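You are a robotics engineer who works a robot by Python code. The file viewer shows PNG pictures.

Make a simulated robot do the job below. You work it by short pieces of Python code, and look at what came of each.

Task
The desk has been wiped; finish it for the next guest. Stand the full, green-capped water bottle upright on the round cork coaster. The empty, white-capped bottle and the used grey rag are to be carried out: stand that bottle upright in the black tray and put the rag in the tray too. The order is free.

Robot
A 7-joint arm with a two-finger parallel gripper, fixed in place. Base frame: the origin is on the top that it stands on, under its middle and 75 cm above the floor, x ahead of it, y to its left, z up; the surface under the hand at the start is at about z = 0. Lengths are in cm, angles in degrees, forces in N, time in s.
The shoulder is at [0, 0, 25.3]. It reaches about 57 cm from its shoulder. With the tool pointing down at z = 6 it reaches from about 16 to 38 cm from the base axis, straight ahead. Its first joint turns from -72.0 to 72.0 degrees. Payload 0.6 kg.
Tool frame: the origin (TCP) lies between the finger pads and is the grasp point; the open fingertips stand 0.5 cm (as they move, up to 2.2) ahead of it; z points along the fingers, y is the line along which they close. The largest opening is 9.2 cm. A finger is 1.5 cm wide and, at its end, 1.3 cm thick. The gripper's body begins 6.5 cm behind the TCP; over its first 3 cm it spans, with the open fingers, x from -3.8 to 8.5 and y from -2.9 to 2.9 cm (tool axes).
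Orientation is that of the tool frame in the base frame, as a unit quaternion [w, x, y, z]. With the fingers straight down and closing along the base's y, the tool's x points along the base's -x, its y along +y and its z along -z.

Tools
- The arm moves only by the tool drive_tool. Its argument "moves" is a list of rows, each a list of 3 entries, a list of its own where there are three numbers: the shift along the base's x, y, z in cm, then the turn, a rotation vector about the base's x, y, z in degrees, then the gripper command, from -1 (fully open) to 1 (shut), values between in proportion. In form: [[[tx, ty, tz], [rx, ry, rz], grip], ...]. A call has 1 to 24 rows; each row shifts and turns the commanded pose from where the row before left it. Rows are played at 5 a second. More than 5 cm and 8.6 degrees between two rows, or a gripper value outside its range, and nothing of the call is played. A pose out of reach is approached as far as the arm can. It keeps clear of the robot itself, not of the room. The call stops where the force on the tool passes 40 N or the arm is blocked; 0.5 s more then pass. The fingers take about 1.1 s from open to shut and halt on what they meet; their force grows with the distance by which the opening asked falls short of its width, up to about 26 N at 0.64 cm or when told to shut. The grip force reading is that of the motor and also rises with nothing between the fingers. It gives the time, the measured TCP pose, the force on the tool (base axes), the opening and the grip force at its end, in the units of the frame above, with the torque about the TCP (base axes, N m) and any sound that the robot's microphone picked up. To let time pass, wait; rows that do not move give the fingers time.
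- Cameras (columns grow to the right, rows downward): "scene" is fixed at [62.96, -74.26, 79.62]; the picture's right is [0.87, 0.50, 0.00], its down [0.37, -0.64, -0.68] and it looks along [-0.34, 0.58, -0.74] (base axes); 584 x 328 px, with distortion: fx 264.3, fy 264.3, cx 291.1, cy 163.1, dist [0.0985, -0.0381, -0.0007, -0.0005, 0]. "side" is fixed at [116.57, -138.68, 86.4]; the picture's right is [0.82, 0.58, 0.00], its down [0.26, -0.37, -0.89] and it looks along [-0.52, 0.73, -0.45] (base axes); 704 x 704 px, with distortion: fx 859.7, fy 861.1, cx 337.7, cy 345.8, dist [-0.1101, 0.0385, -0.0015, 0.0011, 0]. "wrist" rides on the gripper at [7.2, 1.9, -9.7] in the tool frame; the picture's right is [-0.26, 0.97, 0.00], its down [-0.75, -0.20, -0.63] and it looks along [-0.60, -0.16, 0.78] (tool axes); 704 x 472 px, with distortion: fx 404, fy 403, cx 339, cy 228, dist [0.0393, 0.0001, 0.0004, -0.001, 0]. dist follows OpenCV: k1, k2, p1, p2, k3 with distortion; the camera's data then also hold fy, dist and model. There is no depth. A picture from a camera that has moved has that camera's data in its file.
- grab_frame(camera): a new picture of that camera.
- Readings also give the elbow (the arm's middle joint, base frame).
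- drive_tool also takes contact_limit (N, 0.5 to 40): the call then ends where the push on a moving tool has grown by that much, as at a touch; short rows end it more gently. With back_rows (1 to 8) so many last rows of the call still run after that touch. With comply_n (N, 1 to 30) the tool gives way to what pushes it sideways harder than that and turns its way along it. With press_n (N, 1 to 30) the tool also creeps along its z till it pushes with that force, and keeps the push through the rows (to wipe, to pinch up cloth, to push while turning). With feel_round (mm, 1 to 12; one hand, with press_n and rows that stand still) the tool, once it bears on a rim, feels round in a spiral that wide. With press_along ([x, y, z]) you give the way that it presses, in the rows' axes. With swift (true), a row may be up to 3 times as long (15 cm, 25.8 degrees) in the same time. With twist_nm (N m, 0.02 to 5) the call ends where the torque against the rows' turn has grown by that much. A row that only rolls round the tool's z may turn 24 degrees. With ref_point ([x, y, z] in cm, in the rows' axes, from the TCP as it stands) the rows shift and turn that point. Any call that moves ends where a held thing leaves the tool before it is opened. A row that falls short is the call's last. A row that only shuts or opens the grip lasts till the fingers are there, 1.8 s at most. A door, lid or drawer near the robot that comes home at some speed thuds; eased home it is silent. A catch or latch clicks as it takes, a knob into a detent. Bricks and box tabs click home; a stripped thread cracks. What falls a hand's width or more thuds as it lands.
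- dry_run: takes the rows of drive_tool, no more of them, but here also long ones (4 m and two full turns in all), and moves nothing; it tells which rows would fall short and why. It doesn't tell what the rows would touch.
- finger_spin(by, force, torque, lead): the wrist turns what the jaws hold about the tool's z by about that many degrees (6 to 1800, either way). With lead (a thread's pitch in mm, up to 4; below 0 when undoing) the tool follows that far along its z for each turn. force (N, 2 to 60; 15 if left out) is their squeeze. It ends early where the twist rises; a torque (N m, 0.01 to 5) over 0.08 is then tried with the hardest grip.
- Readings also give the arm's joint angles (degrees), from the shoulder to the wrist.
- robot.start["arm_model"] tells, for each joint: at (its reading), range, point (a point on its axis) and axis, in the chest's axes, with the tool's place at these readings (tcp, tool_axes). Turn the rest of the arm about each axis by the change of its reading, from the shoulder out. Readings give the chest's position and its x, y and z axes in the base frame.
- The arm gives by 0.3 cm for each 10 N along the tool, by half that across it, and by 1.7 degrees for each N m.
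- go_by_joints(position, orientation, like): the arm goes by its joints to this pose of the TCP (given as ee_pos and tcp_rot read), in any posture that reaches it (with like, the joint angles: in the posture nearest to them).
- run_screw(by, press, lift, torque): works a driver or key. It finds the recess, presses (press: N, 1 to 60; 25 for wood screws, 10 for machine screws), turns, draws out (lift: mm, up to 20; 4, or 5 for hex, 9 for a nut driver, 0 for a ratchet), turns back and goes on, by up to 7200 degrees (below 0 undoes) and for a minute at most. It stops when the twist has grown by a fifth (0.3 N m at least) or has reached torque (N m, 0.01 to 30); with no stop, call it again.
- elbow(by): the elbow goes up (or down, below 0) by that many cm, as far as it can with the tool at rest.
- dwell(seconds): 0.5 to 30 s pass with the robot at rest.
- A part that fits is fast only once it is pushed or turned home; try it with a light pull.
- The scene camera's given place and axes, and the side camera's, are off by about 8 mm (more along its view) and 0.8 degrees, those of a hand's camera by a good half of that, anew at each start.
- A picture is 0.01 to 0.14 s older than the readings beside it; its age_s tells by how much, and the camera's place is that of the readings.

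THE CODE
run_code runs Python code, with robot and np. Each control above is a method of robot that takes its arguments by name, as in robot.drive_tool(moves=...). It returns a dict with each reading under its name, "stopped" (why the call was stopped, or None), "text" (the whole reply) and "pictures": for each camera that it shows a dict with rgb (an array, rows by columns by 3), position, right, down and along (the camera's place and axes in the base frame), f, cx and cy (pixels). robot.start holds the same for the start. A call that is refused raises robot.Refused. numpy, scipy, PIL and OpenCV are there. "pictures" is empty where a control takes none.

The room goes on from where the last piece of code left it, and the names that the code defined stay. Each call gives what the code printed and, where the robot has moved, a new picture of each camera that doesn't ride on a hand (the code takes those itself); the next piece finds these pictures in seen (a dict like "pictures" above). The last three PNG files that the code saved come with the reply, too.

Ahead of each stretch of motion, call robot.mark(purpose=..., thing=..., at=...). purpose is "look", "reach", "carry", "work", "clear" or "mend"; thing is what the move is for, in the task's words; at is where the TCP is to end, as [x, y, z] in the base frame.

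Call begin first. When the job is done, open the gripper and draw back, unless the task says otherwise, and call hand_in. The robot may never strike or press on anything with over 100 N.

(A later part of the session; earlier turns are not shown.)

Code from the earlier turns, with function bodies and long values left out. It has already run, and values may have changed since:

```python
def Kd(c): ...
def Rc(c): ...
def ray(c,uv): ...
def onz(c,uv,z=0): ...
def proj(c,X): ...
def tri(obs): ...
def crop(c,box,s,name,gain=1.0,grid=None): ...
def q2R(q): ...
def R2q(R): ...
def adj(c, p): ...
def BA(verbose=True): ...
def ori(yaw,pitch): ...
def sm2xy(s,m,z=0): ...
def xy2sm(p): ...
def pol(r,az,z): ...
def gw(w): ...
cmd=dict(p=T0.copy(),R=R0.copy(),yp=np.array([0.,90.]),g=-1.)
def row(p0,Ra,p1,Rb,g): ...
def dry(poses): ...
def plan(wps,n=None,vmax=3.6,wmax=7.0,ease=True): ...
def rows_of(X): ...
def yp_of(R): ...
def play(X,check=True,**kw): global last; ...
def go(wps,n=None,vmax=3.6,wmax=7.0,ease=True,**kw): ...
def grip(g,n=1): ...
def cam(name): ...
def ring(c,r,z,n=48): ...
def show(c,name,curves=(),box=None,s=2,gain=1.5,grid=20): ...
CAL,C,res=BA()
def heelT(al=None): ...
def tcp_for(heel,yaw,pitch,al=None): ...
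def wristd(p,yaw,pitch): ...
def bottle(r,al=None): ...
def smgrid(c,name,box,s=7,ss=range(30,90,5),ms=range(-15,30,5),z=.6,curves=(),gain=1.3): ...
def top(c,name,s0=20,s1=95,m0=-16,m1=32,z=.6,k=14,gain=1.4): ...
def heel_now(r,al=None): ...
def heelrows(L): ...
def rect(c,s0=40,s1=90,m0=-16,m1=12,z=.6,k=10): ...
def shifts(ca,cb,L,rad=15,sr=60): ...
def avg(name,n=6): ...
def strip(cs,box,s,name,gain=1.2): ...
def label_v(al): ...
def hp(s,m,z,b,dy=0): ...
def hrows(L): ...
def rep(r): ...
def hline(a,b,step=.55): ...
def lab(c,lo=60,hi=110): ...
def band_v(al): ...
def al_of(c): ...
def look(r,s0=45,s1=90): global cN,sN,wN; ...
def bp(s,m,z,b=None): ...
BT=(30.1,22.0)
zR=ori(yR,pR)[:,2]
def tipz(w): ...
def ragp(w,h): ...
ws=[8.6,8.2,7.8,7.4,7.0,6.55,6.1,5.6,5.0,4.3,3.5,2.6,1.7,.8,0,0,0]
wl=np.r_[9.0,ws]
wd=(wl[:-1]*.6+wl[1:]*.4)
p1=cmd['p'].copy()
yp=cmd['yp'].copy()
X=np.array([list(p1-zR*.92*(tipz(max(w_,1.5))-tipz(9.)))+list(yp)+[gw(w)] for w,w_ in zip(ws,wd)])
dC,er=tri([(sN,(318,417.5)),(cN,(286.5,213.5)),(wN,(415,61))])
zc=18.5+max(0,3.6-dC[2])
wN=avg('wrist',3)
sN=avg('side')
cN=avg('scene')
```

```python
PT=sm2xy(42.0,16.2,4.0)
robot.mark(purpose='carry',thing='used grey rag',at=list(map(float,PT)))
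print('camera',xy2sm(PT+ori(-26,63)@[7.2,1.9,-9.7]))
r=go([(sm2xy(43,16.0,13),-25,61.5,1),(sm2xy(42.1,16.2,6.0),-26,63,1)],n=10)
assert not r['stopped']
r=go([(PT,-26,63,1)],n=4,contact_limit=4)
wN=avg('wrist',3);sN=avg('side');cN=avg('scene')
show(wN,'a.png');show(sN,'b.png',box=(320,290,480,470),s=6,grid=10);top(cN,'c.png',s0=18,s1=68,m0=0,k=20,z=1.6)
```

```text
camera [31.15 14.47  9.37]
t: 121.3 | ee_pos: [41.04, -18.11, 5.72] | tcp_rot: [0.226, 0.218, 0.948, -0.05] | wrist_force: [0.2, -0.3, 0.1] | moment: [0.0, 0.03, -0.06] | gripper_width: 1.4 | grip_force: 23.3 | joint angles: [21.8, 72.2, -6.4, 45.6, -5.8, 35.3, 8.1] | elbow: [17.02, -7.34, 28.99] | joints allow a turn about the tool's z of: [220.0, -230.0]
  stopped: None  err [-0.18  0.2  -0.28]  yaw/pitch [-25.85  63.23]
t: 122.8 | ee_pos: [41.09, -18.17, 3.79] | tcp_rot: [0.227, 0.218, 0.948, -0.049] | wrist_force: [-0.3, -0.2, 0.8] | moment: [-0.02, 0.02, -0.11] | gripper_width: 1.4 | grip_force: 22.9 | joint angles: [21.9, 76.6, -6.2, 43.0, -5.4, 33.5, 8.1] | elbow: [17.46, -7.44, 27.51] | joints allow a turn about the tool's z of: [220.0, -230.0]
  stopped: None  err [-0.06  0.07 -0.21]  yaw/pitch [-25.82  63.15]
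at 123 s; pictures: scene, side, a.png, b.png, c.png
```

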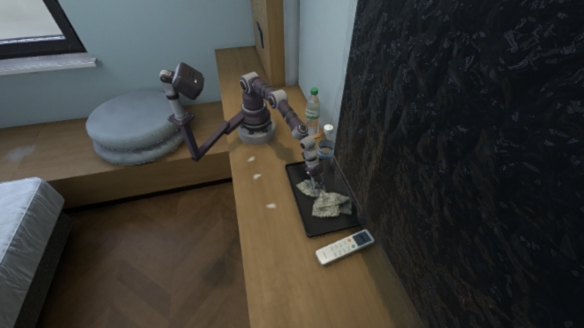

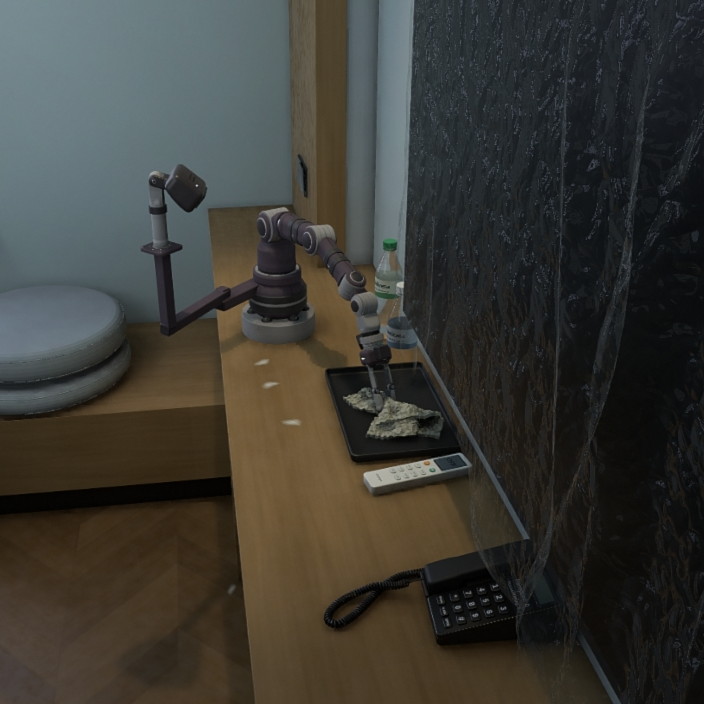

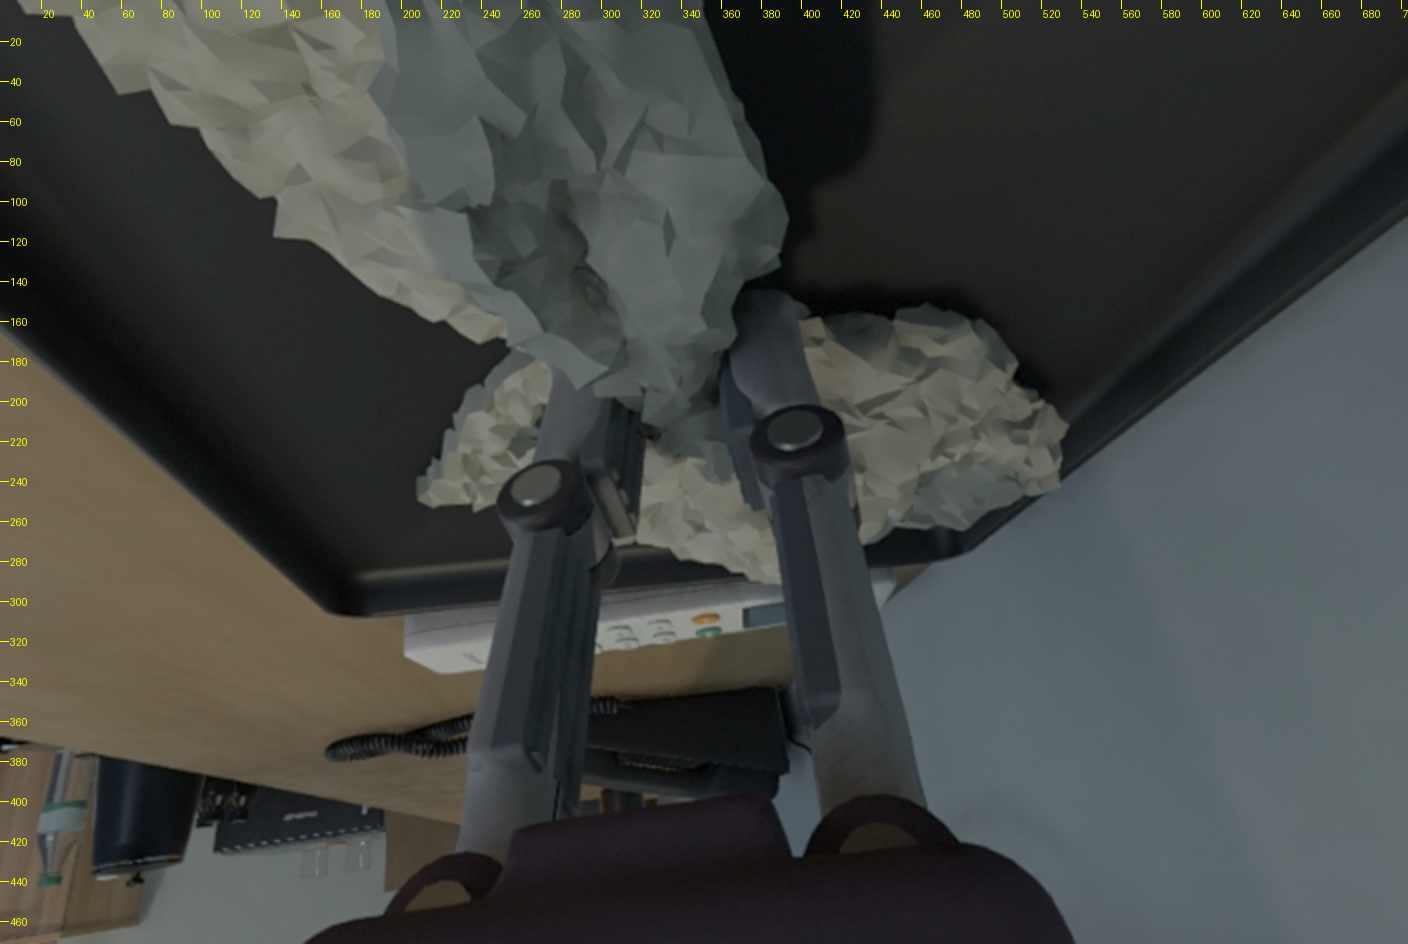

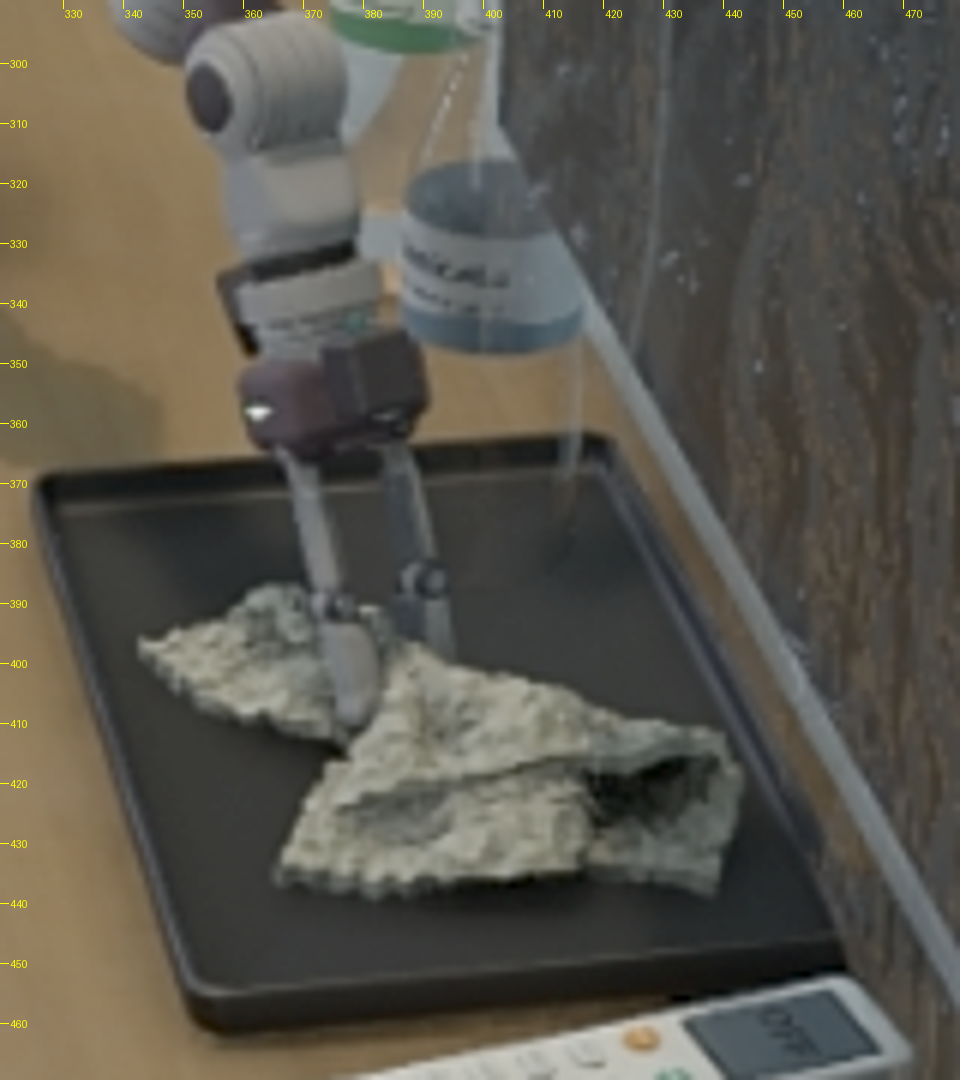

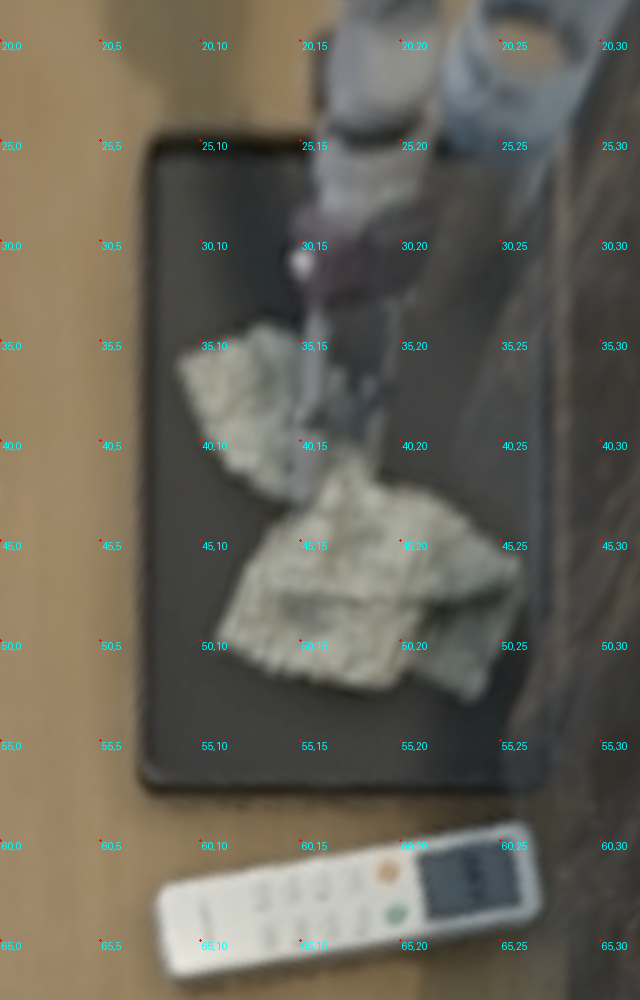

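```python
endp=sm2xy(33,3,25)
robot.mark(purpose='clear',thing='used grey rag',at=list(map(float,endp)))
play(np.array([list(cmd['p'])+list(cmd['yp'])+[gw(w)] for w in (2.5,5.0)]),check=False)
assert last['gripper_width']>4.3
r=go([(sm2xy(41.3,15.6,10),-26,63,gw(6.5)),(sm2xy(39,11,18.5),-30,64,-1),(endp,-40,67,-1)],n=13)
wN=avg('wrist',3);sN=avg('side');cN=avg('scene')
print('green cap',tri([(sN,(389.7,240.7)),(cN,(314.3,88.8))]))
shifts(C['sd'],sN,[(63,14),(55.5,8)])
cur=[ring(sm2xy(*BT),3.1,13.6),ring(sm2xy(*BT),1.5,22.05),ring(res['coaster'],1.5,22.05),ring(res['coaster'],4.95,.45)]
show(sN,'a.png',cur,box=(310,225,480,500),s=5,grid=10);show(cN,'b.png',cur,box=(270,80,385,270),s=7,grid=10);top(cN,'c.png',s0=18,s1=68,m0=0,k=20,z=1.6)
```

```text
t: 124.1 | ee_pos: [41.09, -18.18, 3.78] | tcp_rot: [0.227, 0.217, 0.948, -0.05] | wrist_force: [0.1, -0.3, -0.8] | mean force: [0.05, 0.2, 0.2] | moment: [0.01, 0.02, 0.0] | gripper_width: 5.04 | grip_force: 0.1 | joint angles: [21.9, 76.6, -6.2, 43.0, -5.4, 33.5, 8.1] | elbow: [17.46, -7.44, 27.51] | joints allow a turn about the tool's z of: [220.0, -230.0]
  stopped: None  err [-0.06  0.06 -0.22]  yaw/pitch [-25.74  63.12]
t: 127.4 | ee_pos: [25.45, -21.05, 24.71] | tcp_rot: [0.188, 0.336, 0.92, -0.068] | wrist_force: [-0.7, -0.3, -0.4] | moment: [0.0, 0.0, 0.01] | gripper_width: 9.2 | grip_force: 0.1 | joint angles: [28.9, 14.3, -14.7, 87.4, -8.1, 55.4, 5.2] | elbow: [5.88, -3.78, 43.04] | joints allow a turn about the tool's z of: [180.0, -220.0]
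  stopped: None  err [-0.01  0.16 -0.29]  yaw/pitch [-40.11  66.93]
green cap (array([21.71, 13.1 , 22.14]), [0.07, 0.07])
(63, 14) ds 0.0 dm 0.0 1.0
(55.5, 8) ds 0.0 dm 0.0 1.0
at 127 s; pictures: scene, side, a.png, b.png, c.png
```

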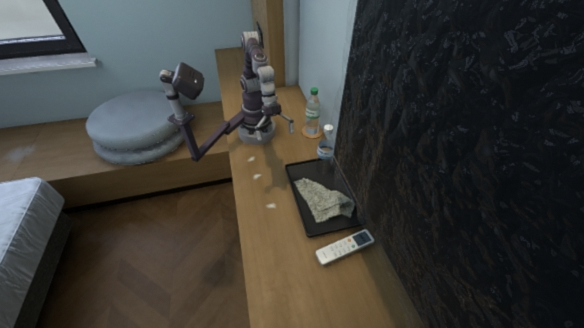

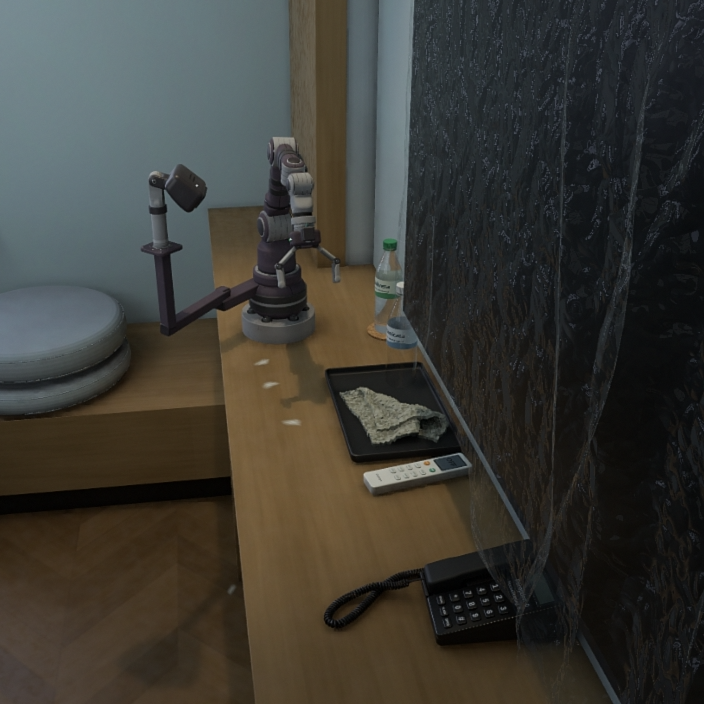

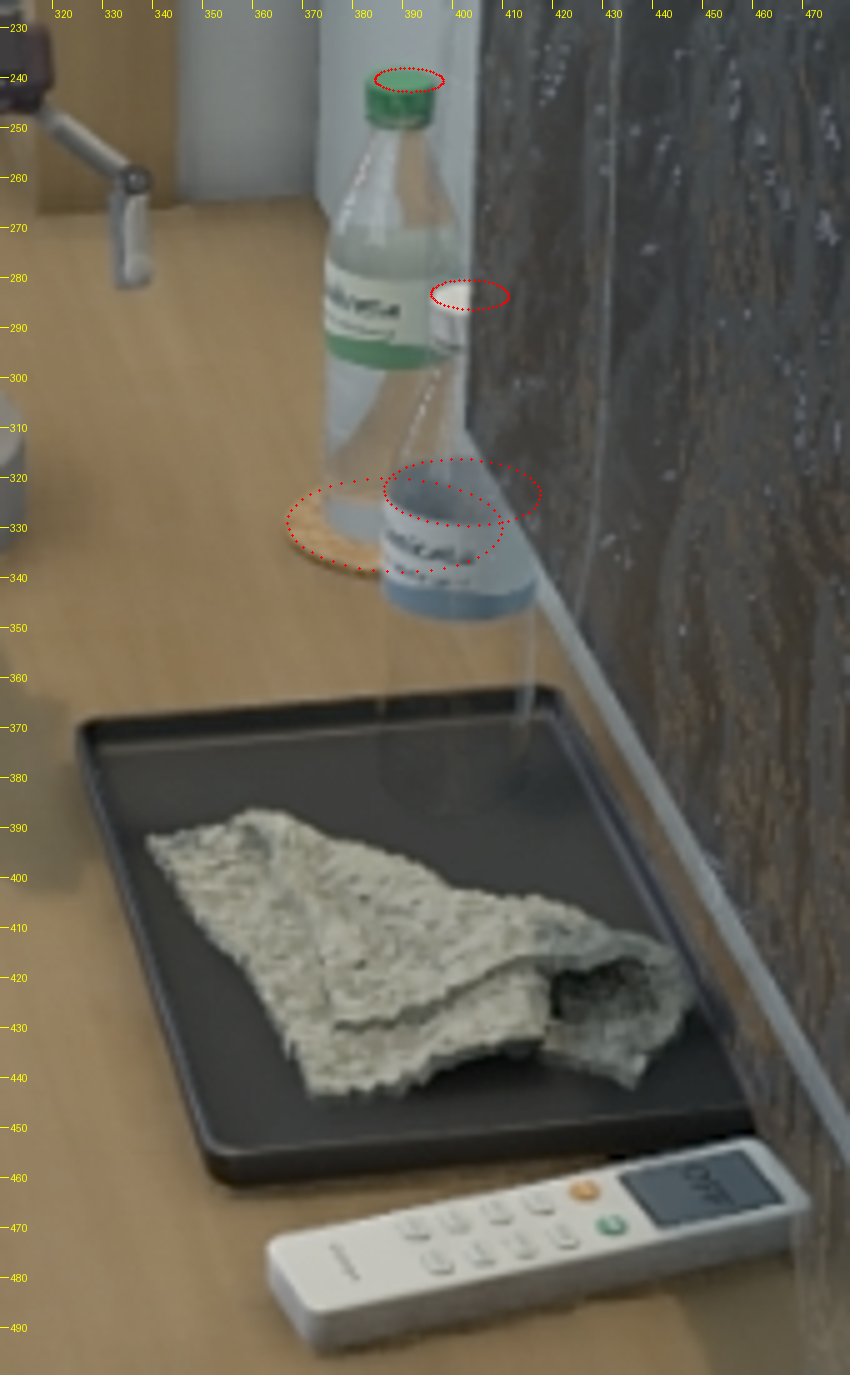

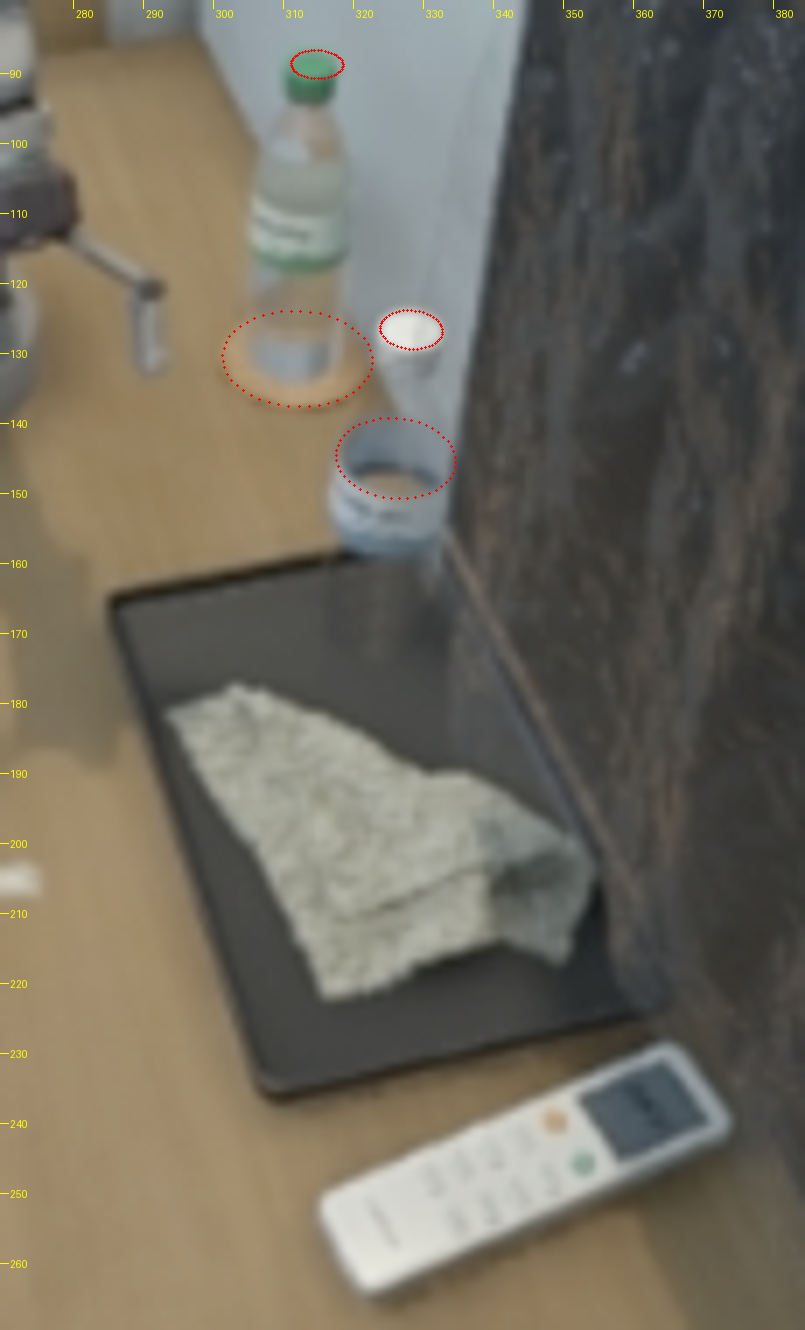

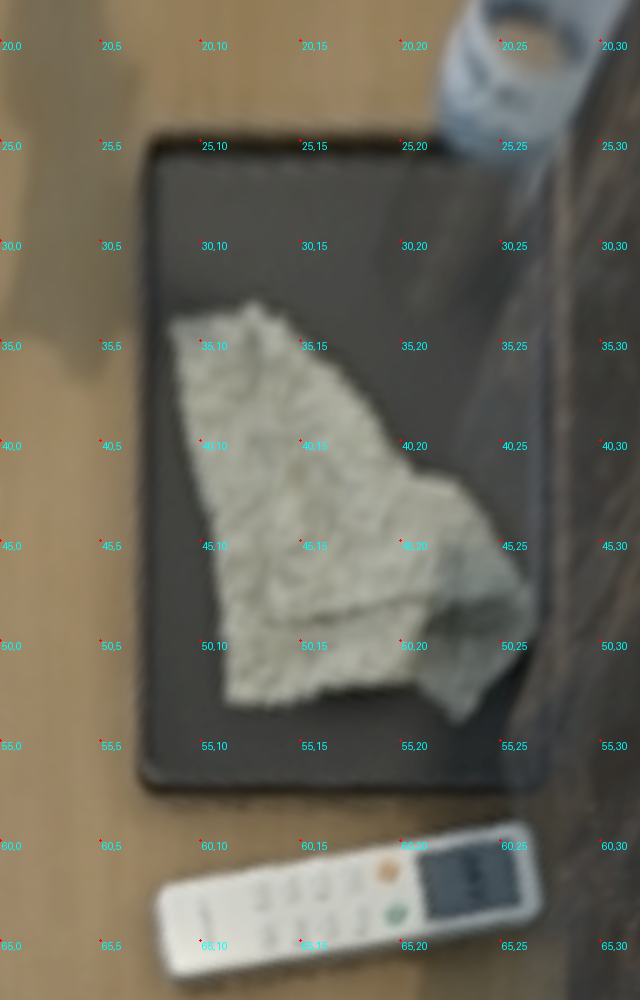

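Request:
hand_in()

```text
Handed in.
```

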